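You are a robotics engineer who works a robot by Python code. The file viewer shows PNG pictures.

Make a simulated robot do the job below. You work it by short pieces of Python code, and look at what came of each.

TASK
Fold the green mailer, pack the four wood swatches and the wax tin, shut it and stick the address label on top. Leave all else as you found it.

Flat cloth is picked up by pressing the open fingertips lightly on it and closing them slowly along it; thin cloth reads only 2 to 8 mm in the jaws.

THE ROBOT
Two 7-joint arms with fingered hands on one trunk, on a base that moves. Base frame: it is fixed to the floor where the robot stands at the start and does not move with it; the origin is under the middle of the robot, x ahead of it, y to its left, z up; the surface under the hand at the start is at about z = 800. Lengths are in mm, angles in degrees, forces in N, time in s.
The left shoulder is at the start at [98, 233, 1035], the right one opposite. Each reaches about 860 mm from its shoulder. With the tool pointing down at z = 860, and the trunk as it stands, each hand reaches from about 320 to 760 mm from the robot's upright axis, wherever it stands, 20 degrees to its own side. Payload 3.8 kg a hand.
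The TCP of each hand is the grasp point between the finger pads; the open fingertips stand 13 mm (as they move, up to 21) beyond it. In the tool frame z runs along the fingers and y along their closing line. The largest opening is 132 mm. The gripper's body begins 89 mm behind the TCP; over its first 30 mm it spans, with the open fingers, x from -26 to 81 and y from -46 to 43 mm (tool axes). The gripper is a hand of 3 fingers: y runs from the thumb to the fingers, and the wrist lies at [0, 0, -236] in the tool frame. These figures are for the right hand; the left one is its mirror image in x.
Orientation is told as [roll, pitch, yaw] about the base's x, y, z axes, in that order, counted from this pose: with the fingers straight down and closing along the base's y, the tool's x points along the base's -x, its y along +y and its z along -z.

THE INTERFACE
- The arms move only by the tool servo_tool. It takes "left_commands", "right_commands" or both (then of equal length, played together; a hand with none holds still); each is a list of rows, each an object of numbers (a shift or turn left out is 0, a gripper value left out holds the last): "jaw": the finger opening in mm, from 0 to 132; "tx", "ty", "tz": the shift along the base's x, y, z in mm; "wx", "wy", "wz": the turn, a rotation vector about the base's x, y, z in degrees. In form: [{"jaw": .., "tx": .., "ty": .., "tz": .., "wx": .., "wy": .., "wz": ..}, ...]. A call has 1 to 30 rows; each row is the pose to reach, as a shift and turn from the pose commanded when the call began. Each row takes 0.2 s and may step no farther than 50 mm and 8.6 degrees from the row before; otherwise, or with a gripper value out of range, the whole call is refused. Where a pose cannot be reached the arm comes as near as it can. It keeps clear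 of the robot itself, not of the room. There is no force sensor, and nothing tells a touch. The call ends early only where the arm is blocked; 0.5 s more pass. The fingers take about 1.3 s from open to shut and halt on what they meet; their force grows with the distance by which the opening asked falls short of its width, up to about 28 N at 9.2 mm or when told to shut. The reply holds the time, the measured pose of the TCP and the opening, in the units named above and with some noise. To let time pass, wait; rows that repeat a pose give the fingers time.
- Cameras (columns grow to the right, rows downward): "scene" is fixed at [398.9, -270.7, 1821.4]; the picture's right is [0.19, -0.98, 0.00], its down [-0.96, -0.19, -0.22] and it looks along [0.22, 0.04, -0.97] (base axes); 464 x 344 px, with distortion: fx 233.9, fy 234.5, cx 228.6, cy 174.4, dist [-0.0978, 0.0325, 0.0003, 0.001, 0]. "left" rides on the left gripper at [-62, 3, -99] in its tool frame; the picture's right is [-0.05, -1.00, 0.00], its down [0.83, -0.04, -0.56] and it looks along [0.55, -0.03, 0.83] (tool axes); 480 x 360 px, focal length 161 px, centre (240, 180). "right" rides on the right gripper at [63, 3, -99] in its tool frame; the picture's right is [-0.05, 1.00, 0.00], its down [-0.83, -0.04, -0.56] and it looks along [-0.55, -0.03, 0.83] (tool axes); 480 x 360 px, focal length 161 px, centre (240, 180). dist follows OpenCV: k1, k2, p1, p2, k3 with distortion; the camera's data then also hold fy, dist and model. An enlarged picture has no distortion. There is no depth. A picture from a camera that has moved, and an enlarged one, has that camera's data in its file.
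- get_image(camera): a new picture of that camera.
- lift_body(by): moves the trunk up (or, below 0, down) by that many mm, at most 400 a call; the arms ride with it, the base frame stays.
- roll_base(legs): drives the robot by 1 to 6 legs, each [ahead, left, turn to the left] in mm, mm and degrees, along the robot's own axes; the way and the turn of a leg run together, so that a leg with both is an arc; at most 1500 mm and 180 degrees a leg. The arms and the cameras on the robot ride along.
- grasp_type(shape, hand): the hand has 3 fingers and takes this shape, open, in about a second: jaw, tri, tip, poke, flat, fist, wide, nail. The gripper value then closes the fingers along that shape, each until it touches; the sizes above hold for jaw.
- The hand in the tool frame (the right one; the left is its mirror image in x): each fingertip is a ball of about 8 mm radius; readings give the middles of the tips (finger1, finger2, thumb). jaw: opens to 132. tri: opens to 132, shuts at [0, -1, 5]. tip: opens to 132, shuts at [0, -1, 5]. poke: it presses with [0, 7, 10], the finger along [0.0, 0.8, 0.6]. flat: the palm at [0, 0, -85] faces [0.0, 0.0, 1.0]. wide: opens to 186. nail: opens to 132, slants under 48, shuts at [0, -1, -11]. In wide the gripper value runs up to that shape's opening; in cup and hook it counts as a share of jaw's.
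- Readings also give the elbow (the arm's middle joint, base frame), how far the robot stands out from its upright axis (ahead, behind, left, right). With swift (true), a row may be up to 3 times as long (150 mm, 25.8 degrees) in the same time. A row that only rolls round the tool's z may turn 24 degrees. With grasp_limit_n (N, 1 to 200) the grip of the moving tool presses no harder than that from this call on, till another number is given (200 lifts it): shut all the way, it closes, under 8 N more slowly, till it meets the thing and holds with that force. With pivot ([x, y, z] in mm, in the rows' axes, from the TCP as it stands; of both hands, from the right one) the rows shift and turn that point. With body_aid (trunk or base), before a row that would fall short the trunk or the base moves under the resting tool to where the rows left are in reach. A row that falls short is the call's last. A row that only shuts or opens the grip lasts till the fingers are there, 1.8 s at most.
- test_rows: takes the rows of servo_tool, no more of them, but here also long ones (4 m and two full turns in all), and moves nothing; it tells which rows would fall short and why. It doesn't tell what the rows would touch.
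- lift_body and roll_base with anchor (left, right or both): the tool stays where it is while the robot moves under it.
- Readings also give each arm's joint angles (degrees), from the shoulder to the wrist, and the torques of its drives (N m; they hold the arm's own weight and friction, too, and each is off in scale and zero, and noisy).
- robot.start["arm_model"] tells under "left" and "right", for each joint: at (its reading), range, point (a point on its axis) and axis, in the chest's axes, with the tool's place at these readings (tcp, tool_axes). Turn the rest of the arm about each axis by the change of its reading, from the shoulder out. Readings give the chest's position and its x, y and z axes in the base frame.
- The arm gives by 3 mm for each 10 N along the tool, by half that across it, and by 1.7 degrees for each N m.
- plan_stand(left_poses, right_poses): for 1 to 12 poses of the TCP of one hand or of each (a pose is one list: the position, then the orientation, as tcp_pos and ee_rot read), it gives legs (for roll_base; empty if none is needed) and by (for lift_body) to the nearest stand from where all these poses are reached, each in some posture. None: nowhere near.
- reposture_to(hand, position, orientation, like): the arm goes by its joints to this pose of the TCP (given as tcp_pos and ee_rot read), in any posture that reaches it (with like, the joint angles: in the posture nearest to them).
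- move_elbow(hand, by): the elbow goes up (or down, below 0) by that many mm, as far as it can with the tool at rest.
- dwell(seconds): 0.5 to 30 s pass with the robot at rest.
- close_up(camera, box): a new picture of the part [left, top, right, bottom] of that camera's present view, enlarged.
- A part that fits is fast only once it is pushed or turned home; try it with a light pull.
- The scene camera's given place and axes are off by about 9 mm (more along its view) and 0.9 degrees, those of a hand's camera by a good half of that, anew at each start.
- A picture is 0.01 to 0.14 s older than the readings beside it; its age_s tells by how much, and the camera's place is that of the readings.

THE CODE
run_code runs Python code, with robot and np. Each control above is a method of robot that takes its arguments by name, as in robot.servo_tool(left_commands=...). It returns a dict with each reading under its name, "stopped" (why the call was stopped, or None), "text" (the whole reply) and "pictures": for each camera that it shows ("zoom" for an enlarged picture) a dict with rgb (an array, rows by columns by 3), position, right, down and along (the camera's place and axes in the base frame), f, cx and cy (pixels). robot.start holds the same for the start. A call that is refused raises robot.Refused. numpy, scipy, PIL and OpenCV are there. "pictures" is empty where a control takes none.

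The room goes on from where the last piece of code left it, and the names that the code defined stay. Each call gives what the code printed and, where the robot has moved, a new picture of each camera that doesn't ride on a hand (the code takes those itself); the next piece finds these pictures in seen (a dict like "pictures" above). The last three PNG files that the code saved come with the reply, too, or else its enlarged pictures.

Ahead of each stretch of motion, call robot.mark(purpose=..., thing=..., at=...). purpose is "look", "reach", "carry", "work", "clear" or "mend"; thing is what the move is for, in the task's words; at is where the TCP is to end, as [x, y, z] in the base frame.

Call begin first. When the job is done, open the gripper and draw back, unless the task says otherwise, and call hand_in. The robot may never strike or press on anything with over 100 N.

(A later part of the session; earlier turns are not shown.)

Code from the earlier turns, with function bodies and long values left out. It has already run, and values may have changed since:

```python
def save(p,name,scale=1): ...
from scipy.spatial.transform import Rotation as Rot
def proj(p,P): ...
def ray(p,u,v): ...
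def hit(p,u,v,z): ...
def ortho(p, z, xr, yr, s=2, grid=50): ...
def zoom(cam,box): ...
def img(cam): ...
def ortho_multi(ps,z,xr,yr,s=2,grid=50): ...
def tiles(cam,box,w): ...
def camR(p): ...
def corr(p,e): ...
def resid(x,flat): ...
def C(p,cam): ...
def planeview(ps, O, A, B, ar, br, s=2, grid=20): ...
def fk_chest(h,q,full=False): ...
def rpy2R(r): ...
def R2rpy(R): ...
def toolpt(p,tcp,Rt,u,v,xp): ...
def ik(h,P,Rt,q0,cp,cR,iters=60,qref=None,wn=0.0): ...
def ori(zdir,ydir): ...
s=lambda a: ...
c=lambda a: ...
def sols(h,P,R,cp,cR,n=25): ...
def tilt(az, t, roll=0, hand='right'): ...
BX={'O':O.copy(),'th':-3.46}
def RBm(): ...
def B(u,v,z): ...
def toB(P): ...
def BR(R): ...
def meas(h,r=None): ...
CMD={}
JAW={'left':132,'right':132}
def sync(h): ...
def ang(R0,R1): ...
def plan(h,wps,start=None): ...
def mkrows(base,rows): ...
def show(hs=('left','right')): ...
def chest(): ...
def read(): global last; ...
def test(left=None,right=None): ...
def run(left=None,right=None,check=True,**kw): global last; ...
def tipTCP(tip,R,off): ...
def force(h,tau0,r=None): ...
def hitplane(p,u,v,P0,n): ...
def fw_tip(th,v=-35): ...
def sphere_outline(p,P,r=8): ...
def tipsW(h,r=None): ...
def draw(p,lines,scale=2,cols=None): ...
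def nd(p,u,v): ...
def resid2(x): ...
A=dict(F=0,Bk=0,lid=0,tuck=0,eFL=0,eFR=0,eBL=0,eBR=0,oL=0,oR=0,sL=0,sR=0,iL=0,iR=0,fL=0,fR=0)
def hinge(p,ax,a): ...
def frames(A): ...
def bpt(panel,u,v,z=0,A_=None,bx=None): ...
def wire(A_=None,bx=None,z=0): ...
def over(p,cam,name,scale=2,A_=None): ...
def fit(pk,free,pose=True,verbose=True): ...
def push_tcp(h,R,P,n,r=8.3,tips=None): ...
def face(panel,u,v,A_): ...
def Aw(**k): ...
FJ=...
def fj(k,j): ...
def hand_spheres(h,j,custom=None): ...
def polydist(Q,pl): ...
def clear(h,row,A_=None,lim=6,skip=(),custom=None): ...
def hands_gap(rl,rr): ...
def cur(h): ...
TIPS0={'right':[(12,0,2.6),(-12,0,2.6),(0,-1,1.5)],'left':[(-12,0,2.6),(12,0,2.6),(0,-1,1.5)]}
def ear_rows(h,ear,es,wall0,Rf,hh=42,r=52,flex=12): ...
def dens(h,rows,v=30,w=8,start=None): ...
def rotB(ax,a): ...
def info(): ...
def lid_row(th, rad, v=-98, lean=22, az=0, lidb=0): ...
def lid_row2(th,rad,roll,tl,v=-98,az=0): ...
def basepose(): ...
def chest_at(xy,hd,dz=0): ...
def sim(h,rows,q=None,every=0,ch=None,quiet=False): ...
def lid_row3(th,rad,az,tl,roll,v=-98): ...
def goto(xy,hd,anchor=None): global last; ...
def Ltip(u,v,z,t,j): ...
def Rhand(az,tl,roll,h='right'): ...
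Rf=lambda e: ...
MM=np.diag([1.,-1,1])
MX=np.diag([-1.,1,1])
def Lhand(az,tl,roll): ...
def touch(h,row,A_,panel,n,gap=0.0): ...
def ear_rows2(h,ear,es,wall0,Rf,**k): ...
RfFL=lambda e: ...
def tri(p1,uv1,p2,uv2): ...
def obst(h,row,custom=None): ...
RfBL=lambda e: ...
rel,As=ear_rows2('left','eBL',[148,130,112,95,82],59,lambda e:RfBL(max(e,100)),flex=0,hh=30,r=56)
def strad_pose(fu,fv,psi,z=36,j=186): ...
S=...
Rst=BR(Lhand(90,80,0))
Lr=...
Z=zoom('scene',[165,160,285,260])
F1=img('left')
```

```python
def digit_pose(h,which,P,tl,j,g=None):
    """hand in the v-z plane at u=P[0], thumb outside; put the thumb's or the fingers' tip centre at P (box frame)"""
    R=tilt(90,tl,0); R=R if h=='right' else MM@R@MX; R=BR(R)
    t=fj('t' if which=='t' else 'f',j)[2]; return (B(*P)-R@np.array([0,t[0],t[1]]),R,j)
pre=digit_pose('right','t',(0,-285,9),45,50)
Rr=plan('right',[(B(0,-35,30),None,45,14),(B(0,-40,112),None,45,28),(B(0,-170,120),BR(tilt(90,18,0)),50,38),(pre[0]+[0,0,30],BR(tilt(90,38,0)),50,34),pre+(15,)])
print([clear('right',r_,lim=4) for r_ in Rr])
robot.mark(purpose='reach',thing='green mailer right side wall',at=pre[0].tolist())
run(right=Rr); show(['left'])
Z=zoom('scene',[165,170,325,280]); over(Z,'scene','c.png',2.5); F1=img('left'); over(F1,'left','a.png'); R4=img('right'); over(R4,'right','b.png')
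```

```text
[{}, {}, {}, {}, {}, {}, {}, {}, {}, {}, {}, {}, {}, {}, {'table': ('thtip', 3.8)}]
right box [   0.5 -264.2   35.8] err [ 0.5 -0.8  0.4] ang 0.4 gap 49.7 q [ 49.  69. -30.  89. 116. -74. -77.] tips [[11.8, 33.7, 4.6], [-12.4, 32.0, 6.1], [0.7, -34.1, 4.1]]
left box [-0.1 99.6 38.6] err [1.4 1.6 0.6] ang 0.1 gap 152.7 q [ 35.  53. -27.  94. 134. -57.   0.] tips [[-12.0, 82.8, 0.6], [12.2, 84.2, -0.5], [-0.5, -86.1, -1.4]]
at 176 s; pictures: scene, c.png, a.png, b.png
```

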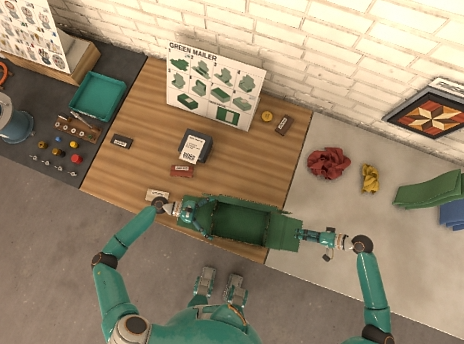

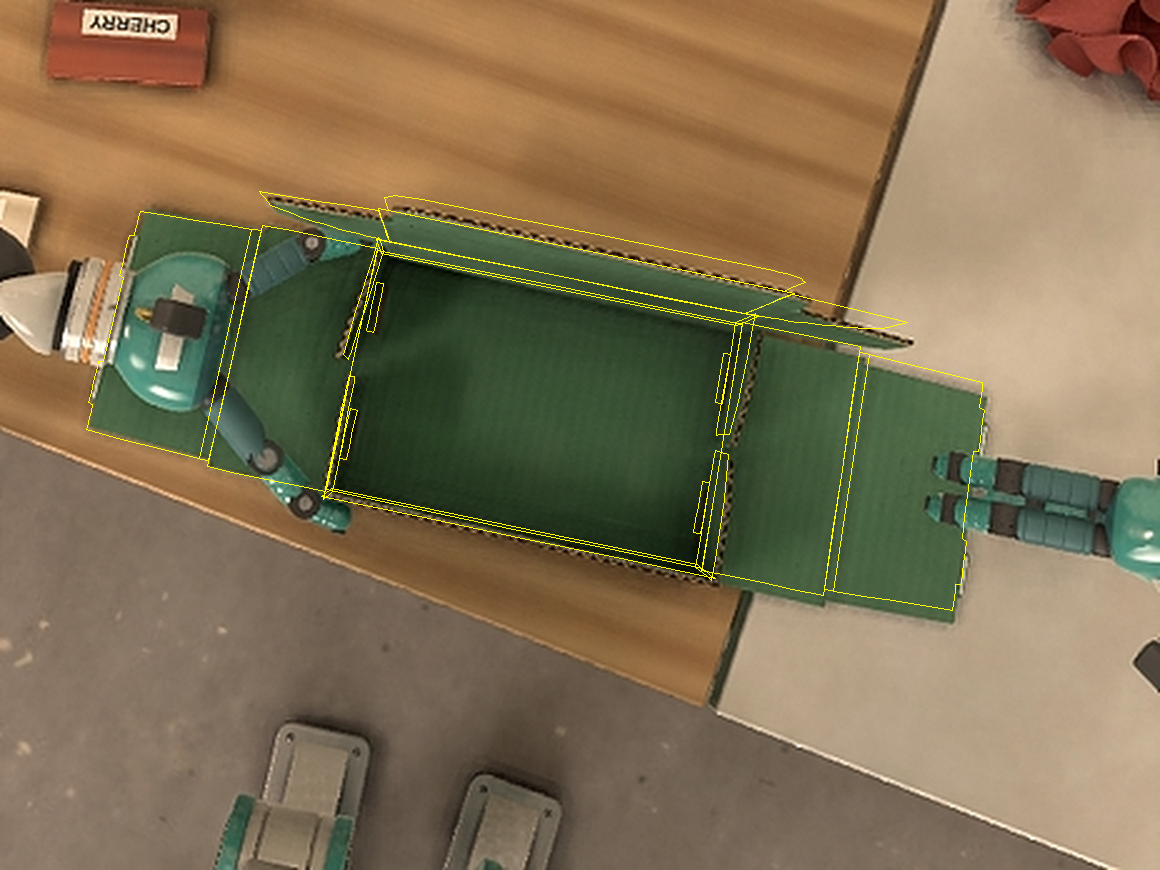

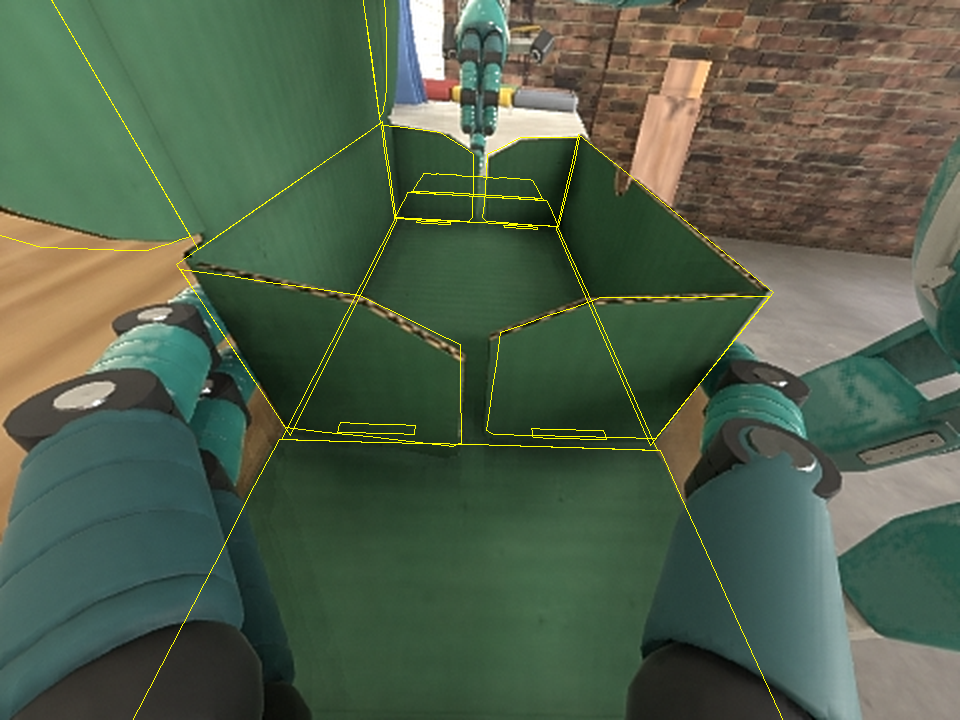

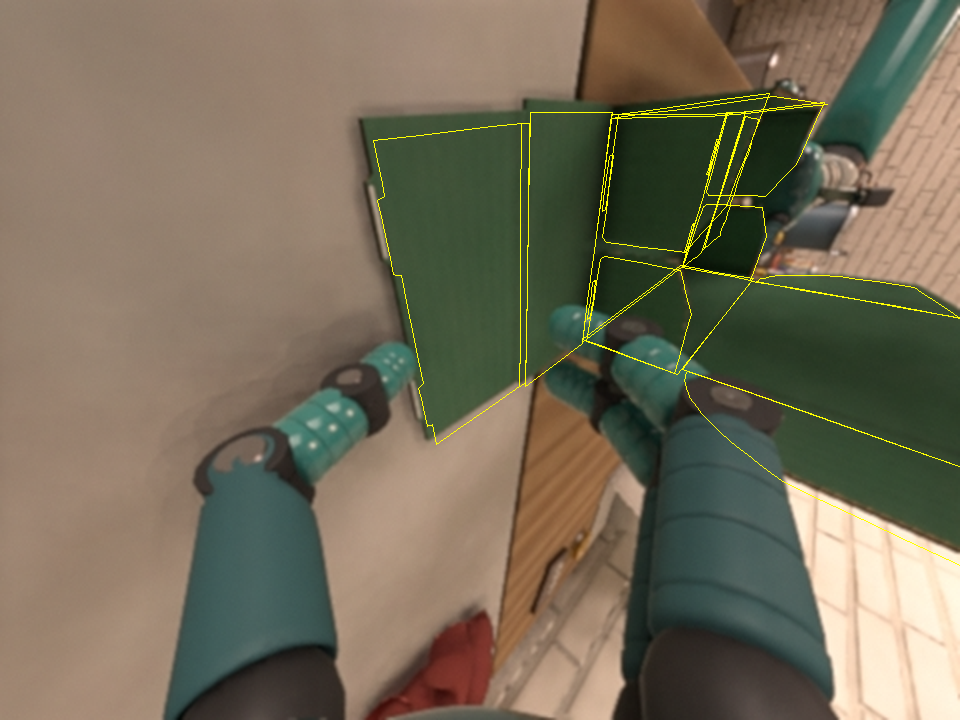

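```python
fit([(Z,'scene','iL',68.2,266,141,212,2.5),(Z,'scene','iL',-68.2,266,88,429,2.5),(Z,'scene','iR',68.2,-266,985,396,2.5),(Z,'scene','iR',-68.2,-266,953,622,2.5),
(Z,'scene','fL',262,168,268,200,2.5),(Z,'scene','fR',262,-168,913,343,2.5),(Z,'scene','F',-146.5,-112.5,716,584,2.5),(F1,'left','Bk',146.5,112.5,185,261,2),(F1,'left','F',-146.5,112.5,768,293,2)],['Bk','lid','F'])
Z2=zoom('scene',[245,195,285,255]); over(Z2,'scene','a.png',2.5); Z3=zoom('left',[170,45,310,125]); over(Z3,'left','b.png',2.5)
```

```text
shift [-3.5 -1.9 -0.8] {'Bk': np.float64(88.5), 'lid': np.float64(3.4), 'F': np.float64(92.0)} res [2.6 0.8 0.3 1.2 2.1 1.4 0.1 0.5 0.5]
at 176 s; pictures: a.png, b.png
```

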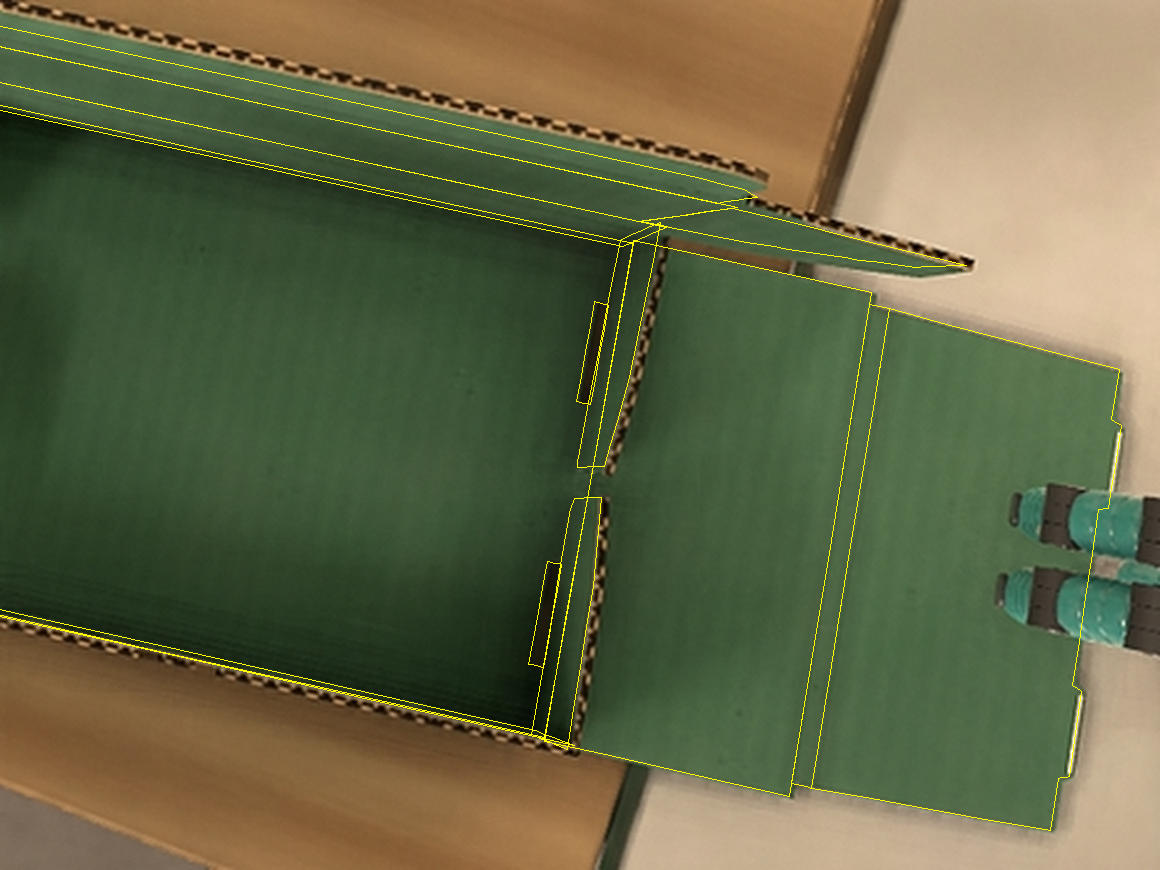

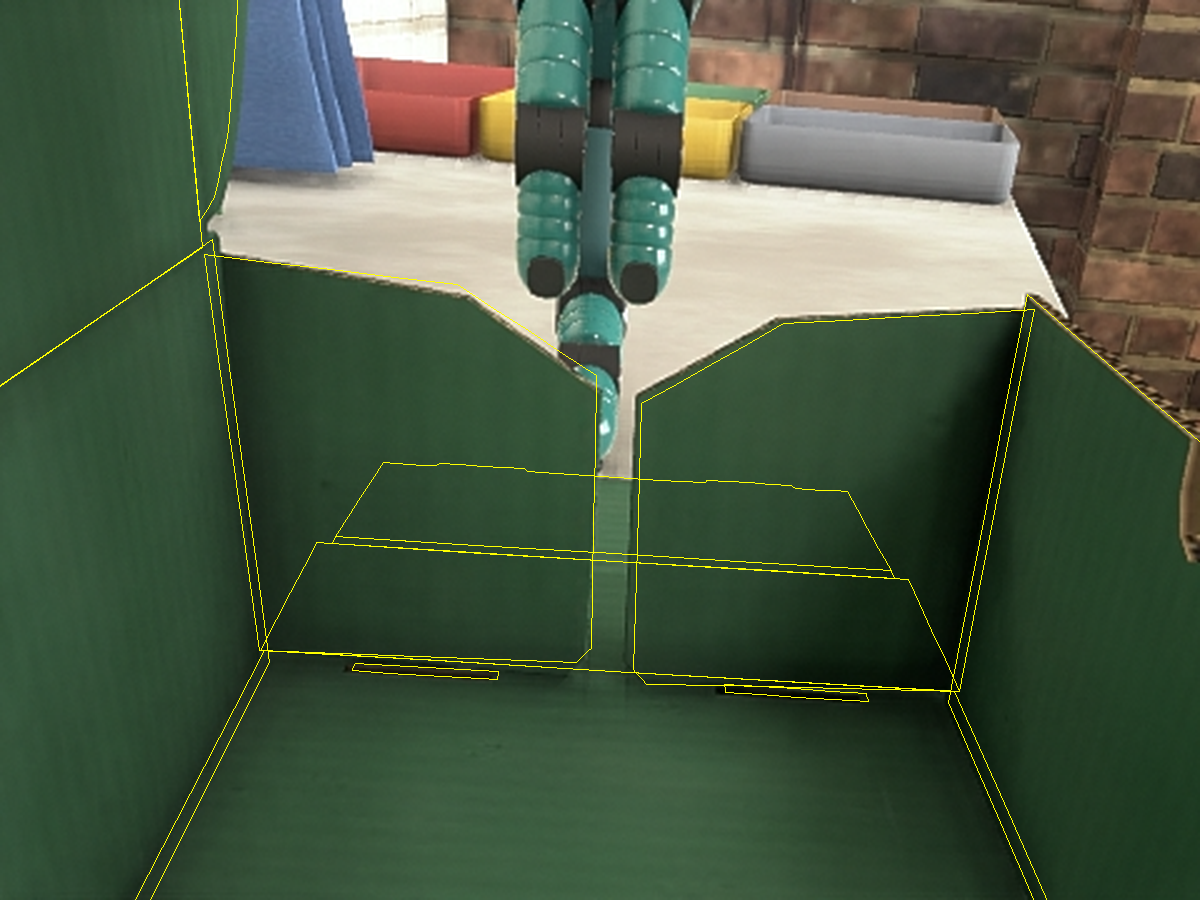

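```python
A.update(Bk=90.5,lid=0.5,F=91,eBR=89,eFR=89,fR=4)
PL0,RL0=CMD['left']
Rtl=rotB((1,0,0),-2.0)@RL0
Lr=[(PL0,RL0,150)]*2+plan('left',[(PL0+[0,0,30],Rtl,150,8,1)],start=(PL0,RL0,150))
robot.mark(purpose='carry',thing='green mailer (lift it to get under the side wall)',at=Lr[-1][0].tolist())
run(left=Lr)
R4=img('right'); over(R4,'right','b.png'); F1=img('left'); save(F1,'a.png',2); Z=zoom('scene',[165,170,325,280]); over(Z,'scene','c.png',2.5)
```

```text
left box [  0.2 100.7  66.2] err [-0.3  0.8 -1.8] ang 0.1 gap 150.2 q [ 35.  54. -24.  97. 136. -56.   3.] tips [[-12.2, 82.0, 1.4], [12.6, 81.8, 0.0], [0.4, -84.5, -2.1]]
at 179 s; pictures: scene, b.png, a.png, c.png
```

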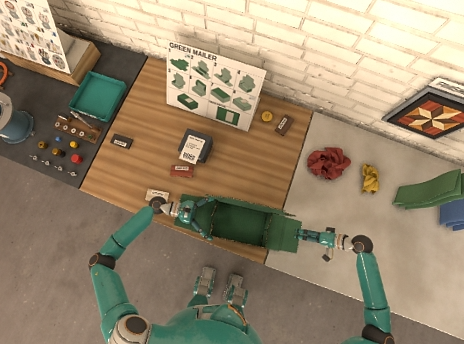

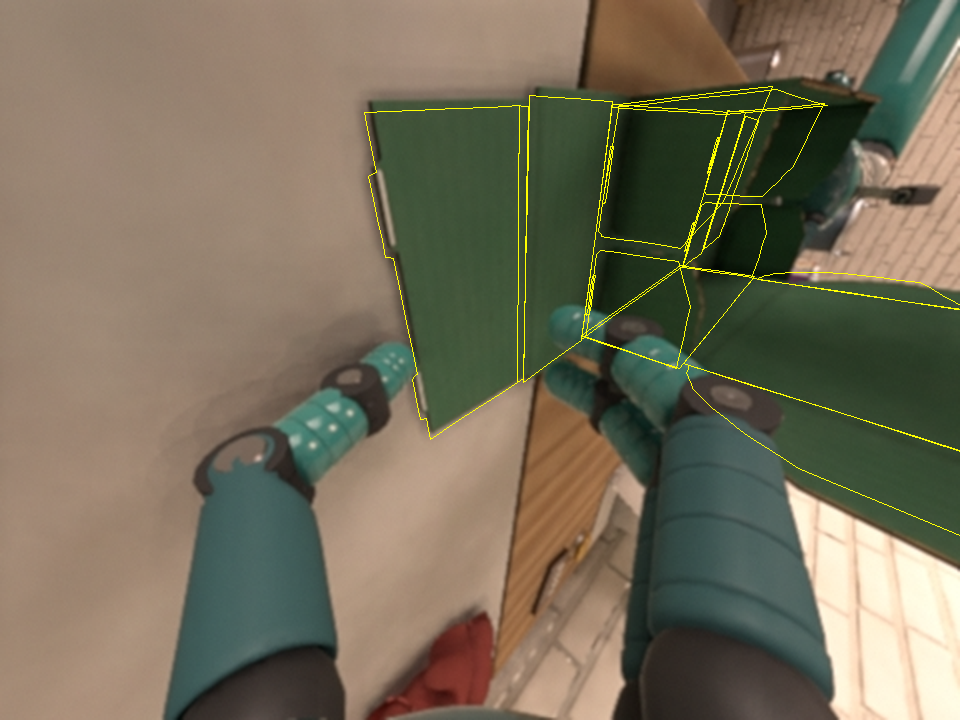

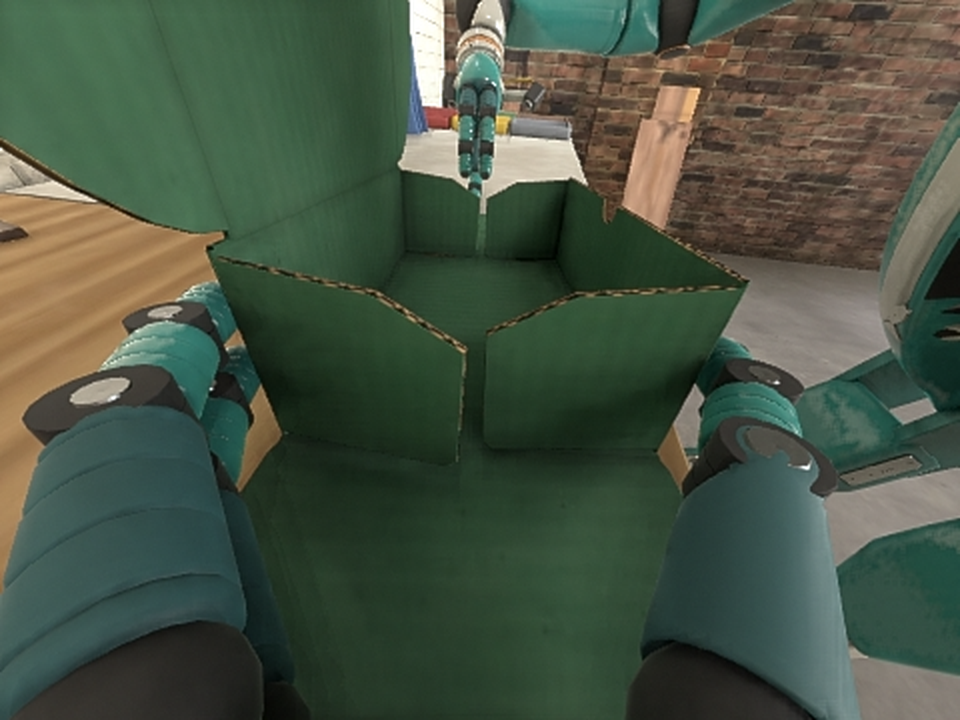

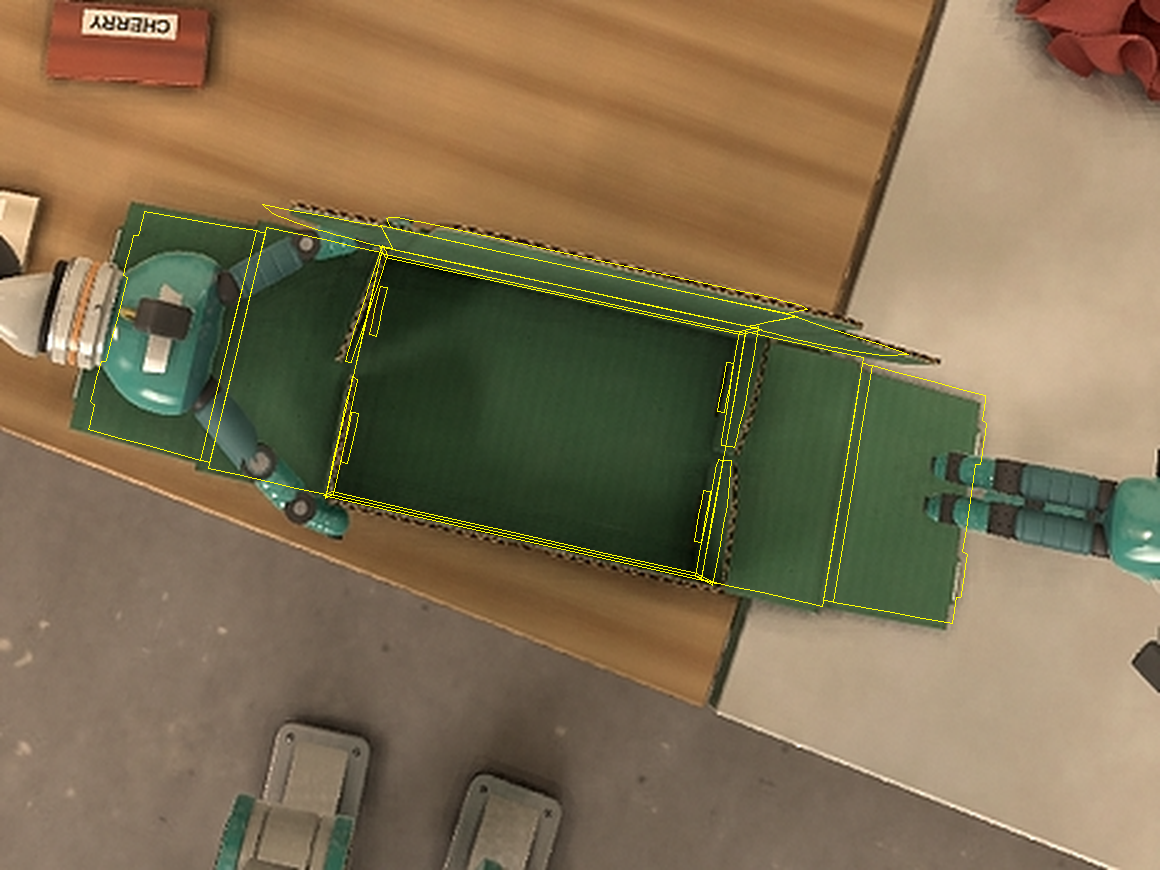

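```python
PL1,RL1=CMD['left']
Lr=[(PL1,RL1,143)]*3
run(left=Lr)
F1=img('left'); save(F1,'a.png',2)
```

```text
left box [  0.2 100.9  66.1] err [-0.3  1.  -1.9] ang 0.1 gap 146.5 q [ 35.  54. -24.  97. 136. -56.   3.] tips [[-12.4, 77.1, 3.4], [10.8, 78.8, 3.5], [-0.3, -85.2, -1.8]]
at 180 s; pictures: scene, a.png
```

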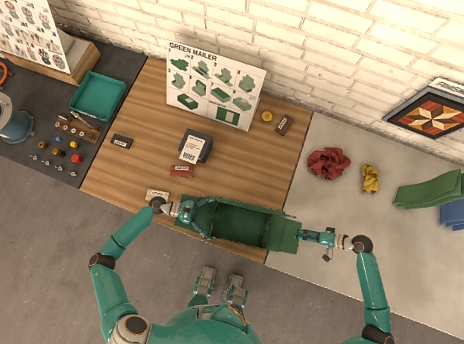

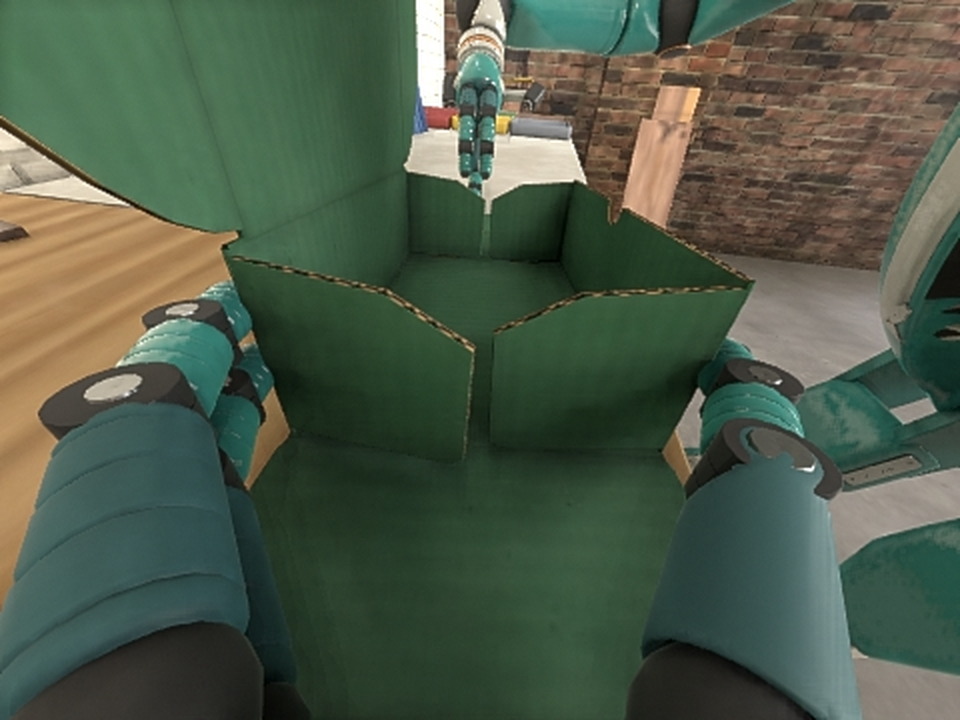

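```python
Lr=plan('left',[(PL1+[0,0,2],rotB((1,0,0),-7.5)@RL1,140,8,2)])
run(left=Lr)
R4=img('right'); over(R4,'right','b.png'); F1=img('left'); save(F1,'a.png',2)
```

```text
left box [  1.1 100.   69.8] err [ 0.6  0.1 -0.2] ang 0.0 gap 142.8 q [ 33.  49. -22.  93. 140. -60.  -3.] tips [[-12.1, 76.0, 4.0], [12.7, 76.6, 3.2], [-0.1, -86.3, -1.7]]
at 182 s; pictures: scene, b.png, a.png
```

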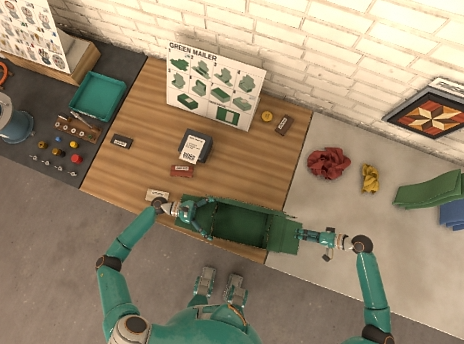

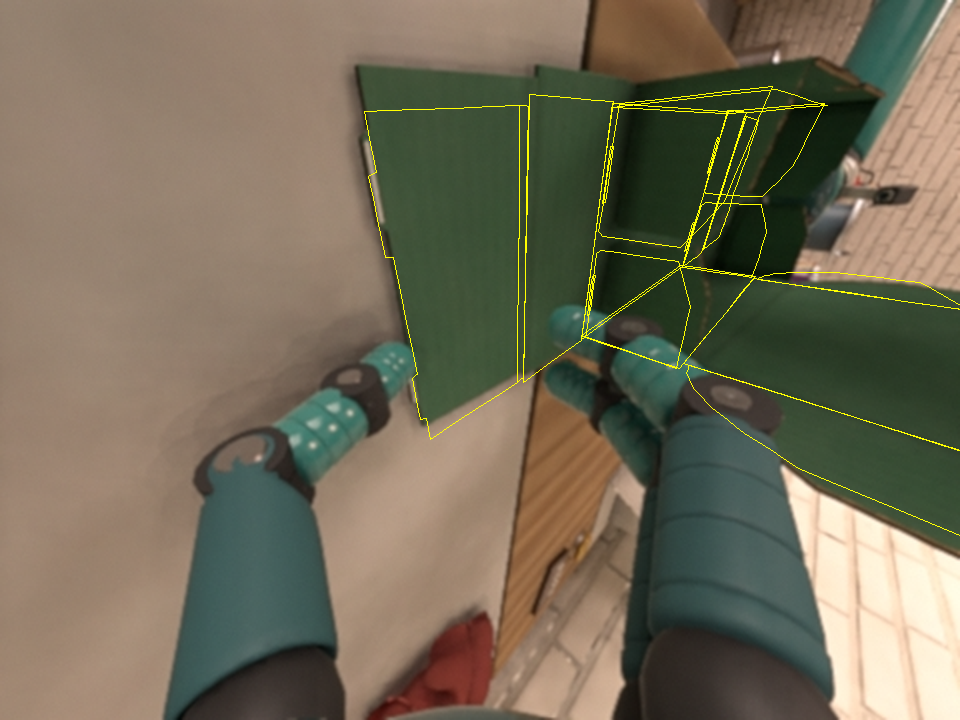

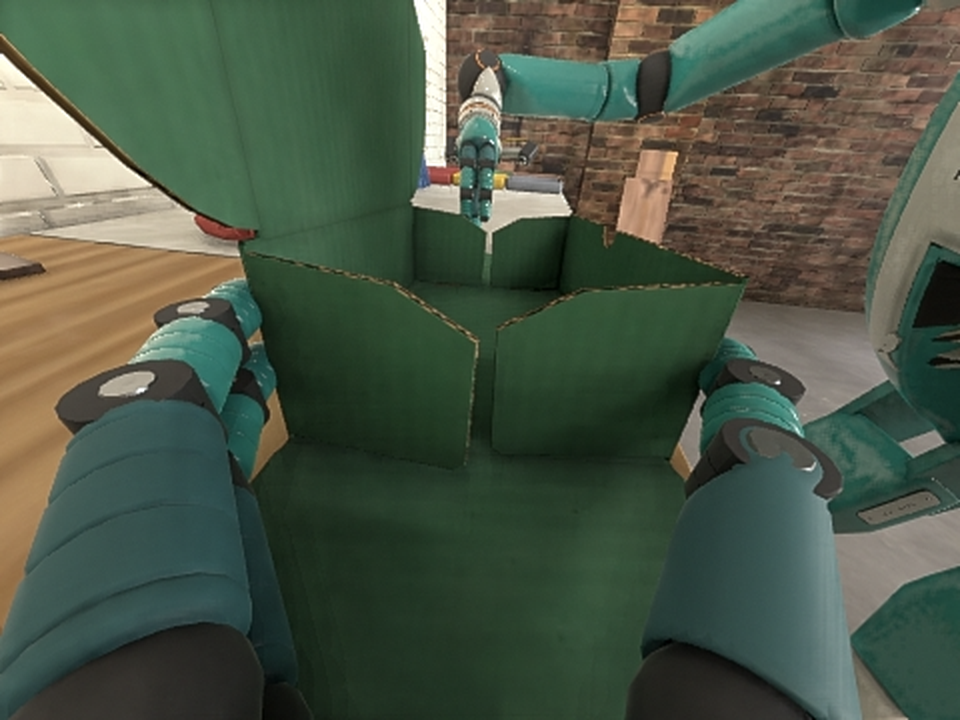

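```python
ps=img('scene'); pl=img('left'); pr=img('right')
save(ps,'s.png') if False else None
print(BX,A)
```

```text
{'O': array([ 406.40008735, -321.02392469,  803.1       ]), 'th': np.float64(-0.5610317760110298)} {'F': 91, 'Bk': 90.5, 'lid': 0.5, 'tuck': 0, 'eFL': 89, 'eFR': 89, 'eBL': 84, 'eBR': 89, 'oL': 0, 'oR': 0, 'sL': 0, 'sR': 0, 'iL': 0, 'iR': 0, 'fL': 0, 'fR': 4}
at 182 s; pictures: none, as the robot has not moved
```

```python
z=zoom('scene',(150,120,330,255)); save(z,'s.png',2); print(z['rgb'].shape)
save(pl,'l.png',2); save(pr,'r.png',2); show()
```

```text
(348, 464, 3)
left box [  1.1 100.   69.8] err [ 0.6  0.1 -0.2] ang 0.0 gap 142.8 q [ 33.  49. -22.  93. 140. -60.  -3.] tips [[-12.1, 76.0, 4.0], [12.7, 76.6, 3.2], [-0.1, -86.3, -1.7]]
right box [   7.6 -262.    35.4] err [ 0.3 -0.6 -0. ] ang 0.3 gap 49.7 q [ 49.  69. -30.  89. 116. -74. -77.] tips [[11.8, 33.7, 4.6], [-12.4, 32.0, 6.1], [0.7, -34.1, 4.1]]
at 182 s; pictures: s.png, l.png, r.png
```

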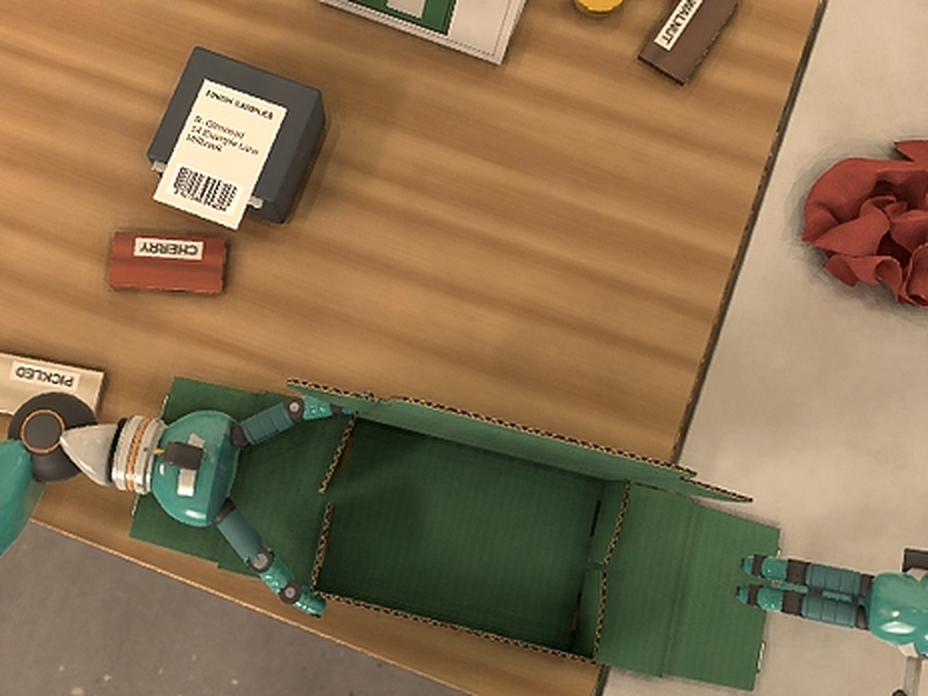

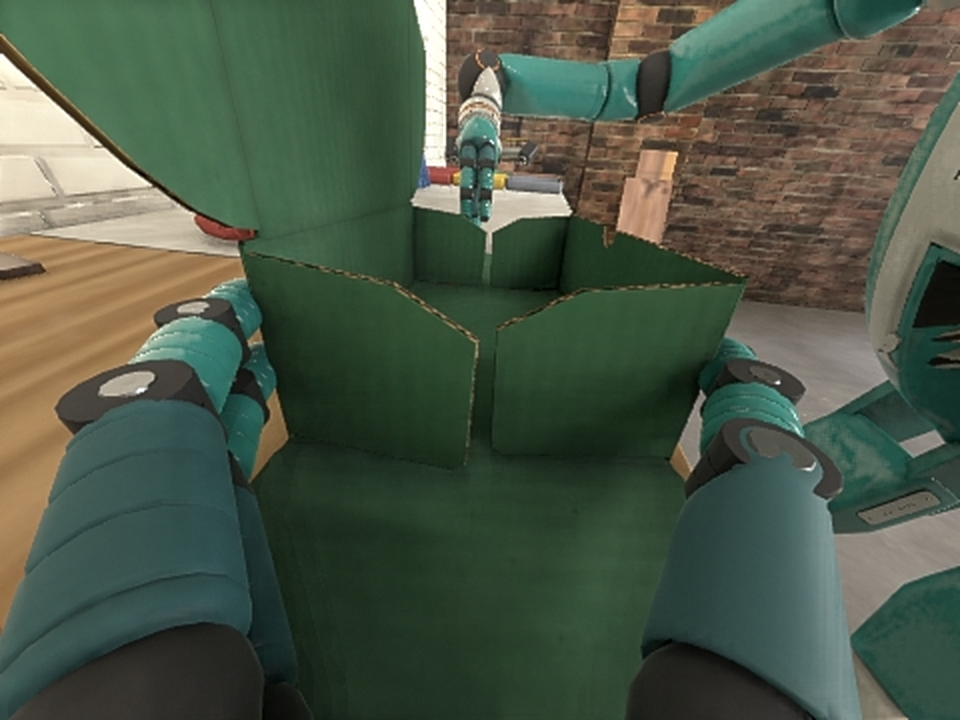

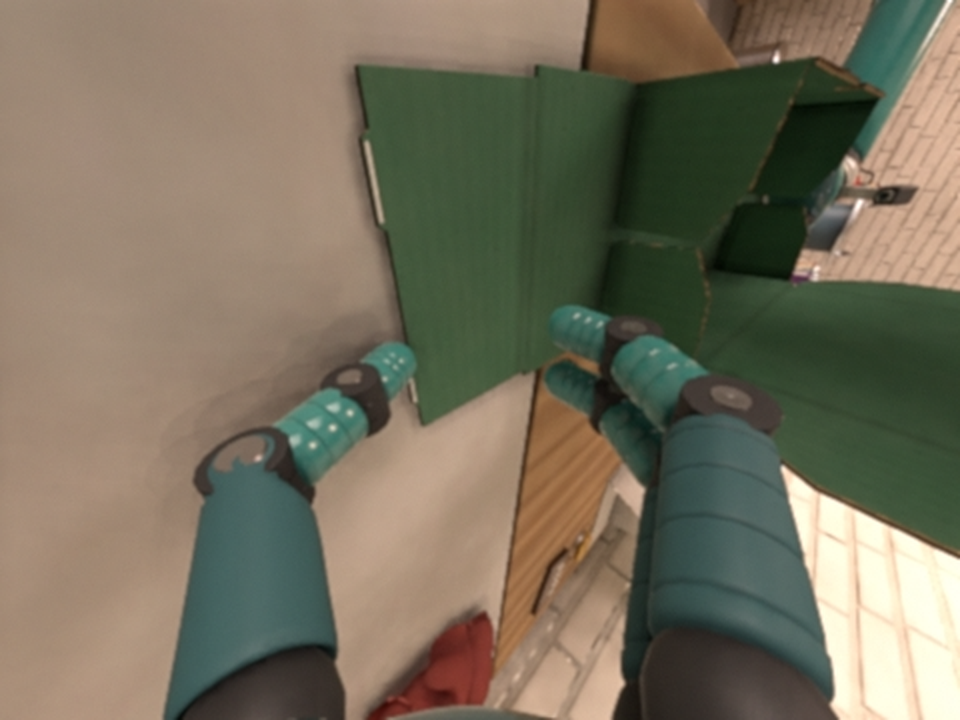

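```python
z2=zoom('scene',(270,210,320,260)); save(z2,'s.png',2)
z3=zoom('right',(160,20,280,230)); save(z3,'r.png',2); print(z2['rgb'].shape,z3['rgb'].shape)
```

```text
(348, 464, 3) (360, 480, 3)
at 182 s; pictures: s.png, r.png
```

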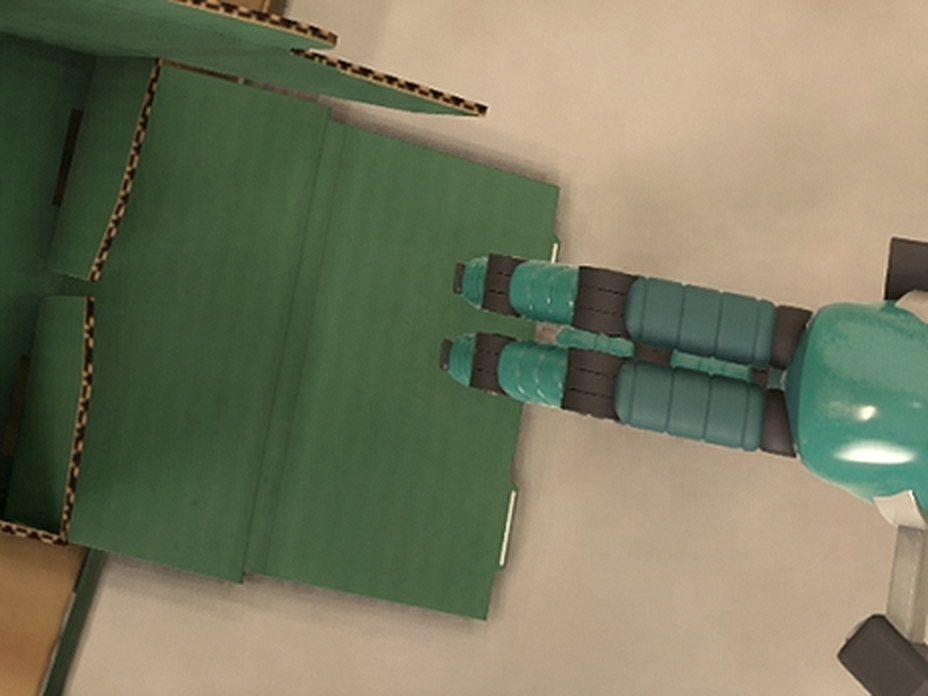

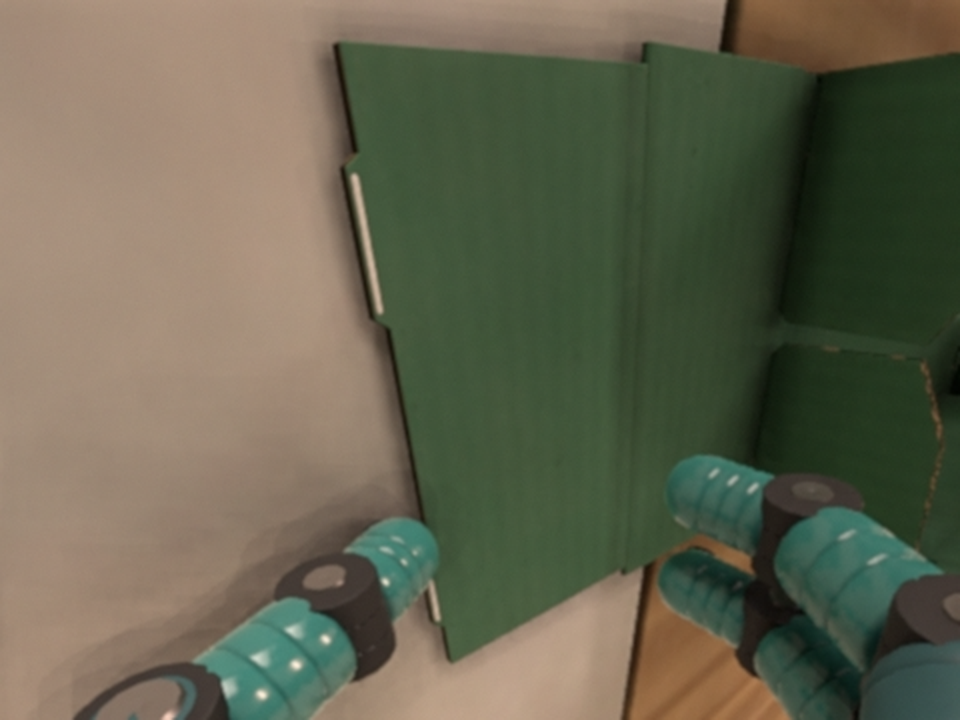

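```python
q1=C(z2,'scene'); q2=C(z3,'right')
def pp(x,y,s=2): return ((x+.5)/s-.5,(y+.5)/s-.5)
for nm,a,b in (('in near',(488,619),(340,43)),('in far',(558,187),(452,660)),('out near',(243,582),(649,43)),('out far',(330,107),(625,572)),('tab near a',(503,566),(356,174)),('tab near b',(513,492),(380,313))):
    P,e=tri(q1,pp(*a),q2,pp(*b)); print(nm,toB(P).round(1),round(e,1))
print(TIPS0,FJ.keys(),{k:list(FJ[k].keys()) for k in FJ})
print(FJ)
print(toB(tipsW('right')).round(1),toB(tipsW('left')).round(1))
```

```text
in near [ -79.2 -265.4    0.7] 2.0
in far [  55.5 -267.9    0.4] 1.1
out near [ -84.5 -188.1    3.8] 1.7
out far [  64.7 -191.5    3.2] 0.8
tab near a [ -62.2 -267.5    1.4] 2.6
tab near b [ -39.6 -267.8    0.6] 2.6
{'right': [(12, 0, 2.6), (-12, 0, 2.6), (0, -1, 1.5)], 'left': [(-12, 0, 2.6), (12, 0, 2.6), (0, -1, 1.5)]} dict_keys(['f', 't']) {'f': [0, 5, 60, 132, 186], 't': [0, 5, 60, 132, 186]}
{'f': {0: [(35, -42.5), (18.5, -13.5), (1, 2.6)], 5: [(38, -42.5), (25, -13.5), (10, 5)], 60: [(54, -49), (50, -15), (37.5, 5)], 132: [(60, -50), (71, -19), (74, 5)], 186: [(66, -58), (90, -33), (102, -13)]}, 't': {0: [(-36, -41), (-13, -17), (-1, 1.5)], 5: [(-39, -41), (-19, -16), (-11, 4)], 60: [(-58.7, -47), (-45, -16), (-39, 3.3)], 132: [(-58, -48), (-69, -17), (-75, 4)], 186: [(-65, -58), (-90, -33), (-102, -13)]}}
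[[  -4.5 -235.1   56. ]
 [  19.7 -235.    53.8]
 [   7.1 -283.2    8.4]] [[ 77.2  97.1  81.7]
 [ 77.7  98.1  56.9]
 [-85.2 100.4  70.1]]
at 182 s; pictures: none, as the robot has not moved
```

```python
PL0,RL0,_=cur('left')
Rv=Rot.from_rotvec(RBm()@np.array([0,1,0.])*np.radians(14)).as_matrix(); piv=B(70,100,15)
PL1=piv+Rv@(PL0-piv); RL1=Rv@RL0; print(toB(PL1))
rl=plan('left',[(PL1,RL1,140,8,3)])
P,R,j=digit_pose('right','t',(-58,-290,8),45,66)
rr=plan('right',[(P,R,j,14)])
print(len(rl),len(rr),clear('right',rr[-1]))
robot.mark(purpose='work',thing='green mailer: tip its front up so the right thumb gets under the right side wall',at=[float(x) for x in PL1])
if run(left=rl,right=rr):
    pr=img('right'); pl=img('left'); save(pr,'r.png',2); save(pl,'l.png',2)
    z2=zoom('scene',(260,200,330,262)); save(z2,'s.png',2)
```

```text
[15.89983918 99.92615699 85.17243467]
5 5 {'table': ('thtip', 2.8)}
left box [ 14.6 100.8  85.1] err [-1.3  0.8 -0.1] ang 0.3 gap 143.8 q [ 37.  51. -24.  91. 143. -60.  12.] tips [[-11.8, 76.8, 3.3], [12.3, 77.8, 2.9], [0.4, -84.5, -0.7]]
right box [ -55.  -262.4   39.6] err [ 3.   0.2 -0.5] ang 0.3 gap 64.5 q [ 36.  77. -24. 104. 118. -67. -75.] tips [[12.2, 40.8, 5.0], [-11.8, 40.7, 4.5], [0.3, -41.0, 4.4]]
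at 183 s; pictures: scene, r.png, l.png, s.png
```

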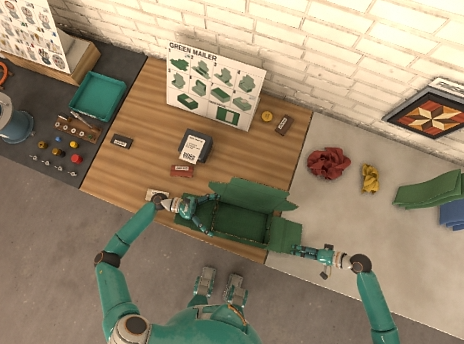

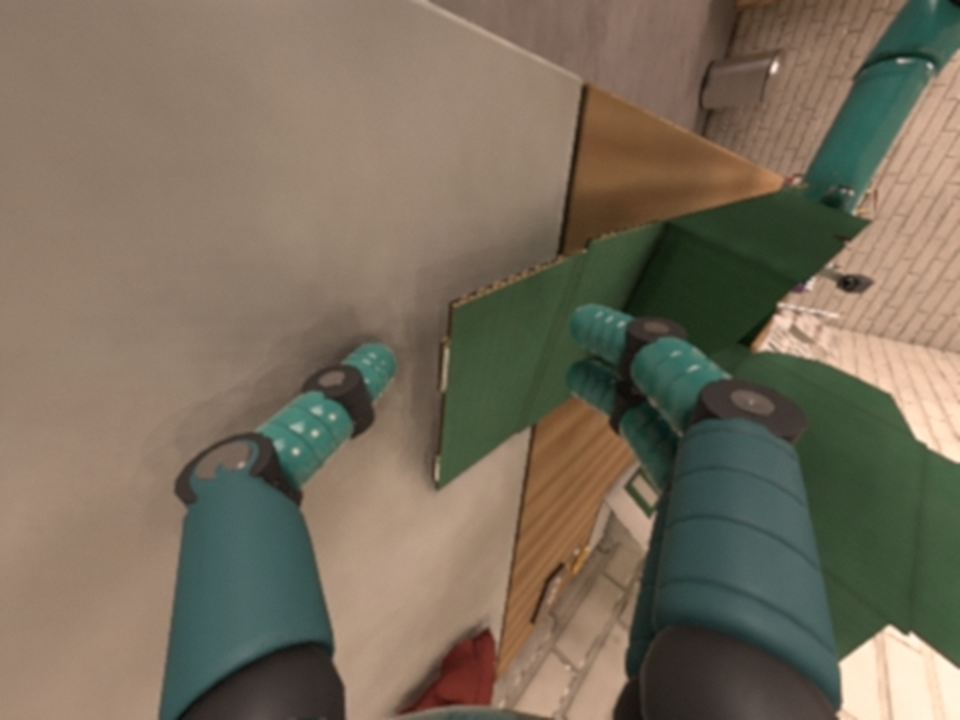

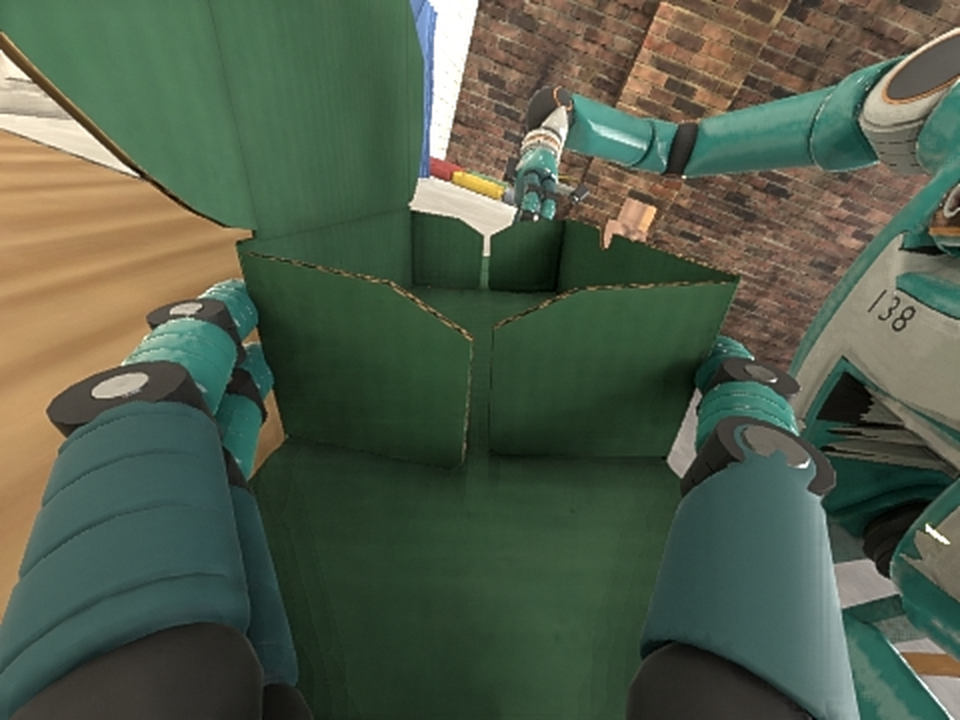

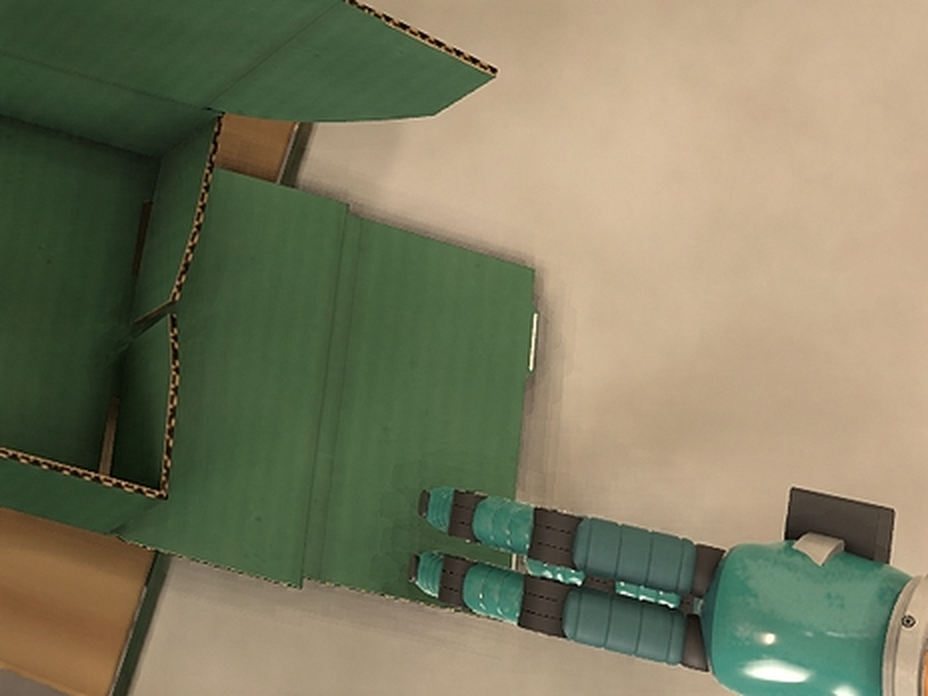

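```python
q1=C(z2,'scene'); q2=C(pr,'right')
pts=[]
for nm,a,b in (('in far',(535,269),(439,489)),('out near',(302,587),(588,241)),('base near',(122,538),(664,222))):
    P,e=tri(q1,pp(*a),q2,pp(*b)); pts.append(P); print(nm,toB(P).round(1),round(e,1))
n=np.cross(pts[1]-pts[0],pts[2]-pts[0]); n/=np.linalg.norm(n); print(n@RBm())
d=ray(q2,*pp(452,302)); t=((pts[0]-q2['position'])@n)/(d@n); print('near corner',toB(q2['position']+t*d))
print(toB(tipsW('right')).round(1))
```

```text
in far [  51.4 -267.5   -0.9] 0.6
out near [ -84.2 -188.5   36.2] 0.2
base near [ -80.7 -118.4   43.4] 0.2
[-0.20166112  0.11065475 -0.97318463]
near corner [ -77.628104   -261.47840159   26.4998304 ]
[[ -67.2 -230.    64.8]
 [ -43.2 -230.5   65.2]
 [ -55.3 -288.4    7.5]]
at 183 s; pictures: none, as the robot has not moved
```

```python
P,R,j=digit_pose('right','t',(-60,-272,7),52,66); P2,R2,j2=digit_pose('right','t',(-60,-245,7.5),52,66)
rr=plan('right',[(P,R,j,10),(P2,R2,j2,9)]); print([clear('right',r).get('table') for r in rr])
robot.mark(purpose='reach',thing='green mailer: thumb under the right side wall',at=[float(x) for x in P2])
if run(right=rr):
    pr=img('right'); save(pr,'r0.png',2)
    PLd=B(-2,100,42); RLd=rotB((1,0,0),-4)@Rst
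    print(ang(RLd,RL0),ang(RLd,Rst))
    robot.mark(purpose='carry',thing='green mailer: set it down with the right side wall on the thumb',at=[float(x) for x in PLd])
    if run(left=plan('left',[(PLd,RLd,140,10,4)])):
        pr=img('right'); pl=img('left'); save(pr,'r.png',2); save(pl,'l.png',2)
```

```text
[('thtip', 2.2), ('thtip', 1.8), ('thtip', 1.9), ('thtip', 2.1), ('thtip', 2.2), ('thtip', 2.3)]
right box [ -58.5 -222.7   43. ] err [ 1.5 -0.9  0.3] ang 0.2 gap 65.4 q [ 36.  73. -25. 106. 121. -64. -75.] tips [[12.2, 40.8, 5.0], [-11.8, 40.7, 4.5], [0.3, -41.9, 4.5]]
5.500000000000007 3.999999999999999
left box [-0.9 98.2 41.7] err [ 1.1 -1.8 -0.3] ang 0.1 gap 142.7 q [ 33.  49. -24.  92. 135. -59.  -2.] tips [[-11.8, 78.8, 1.9], [12.2, 79.7, 2.3], [-0.4, -83.9, -1.6]]
at 186 s; pictures: scene, r0.png, r.png, l.png
```

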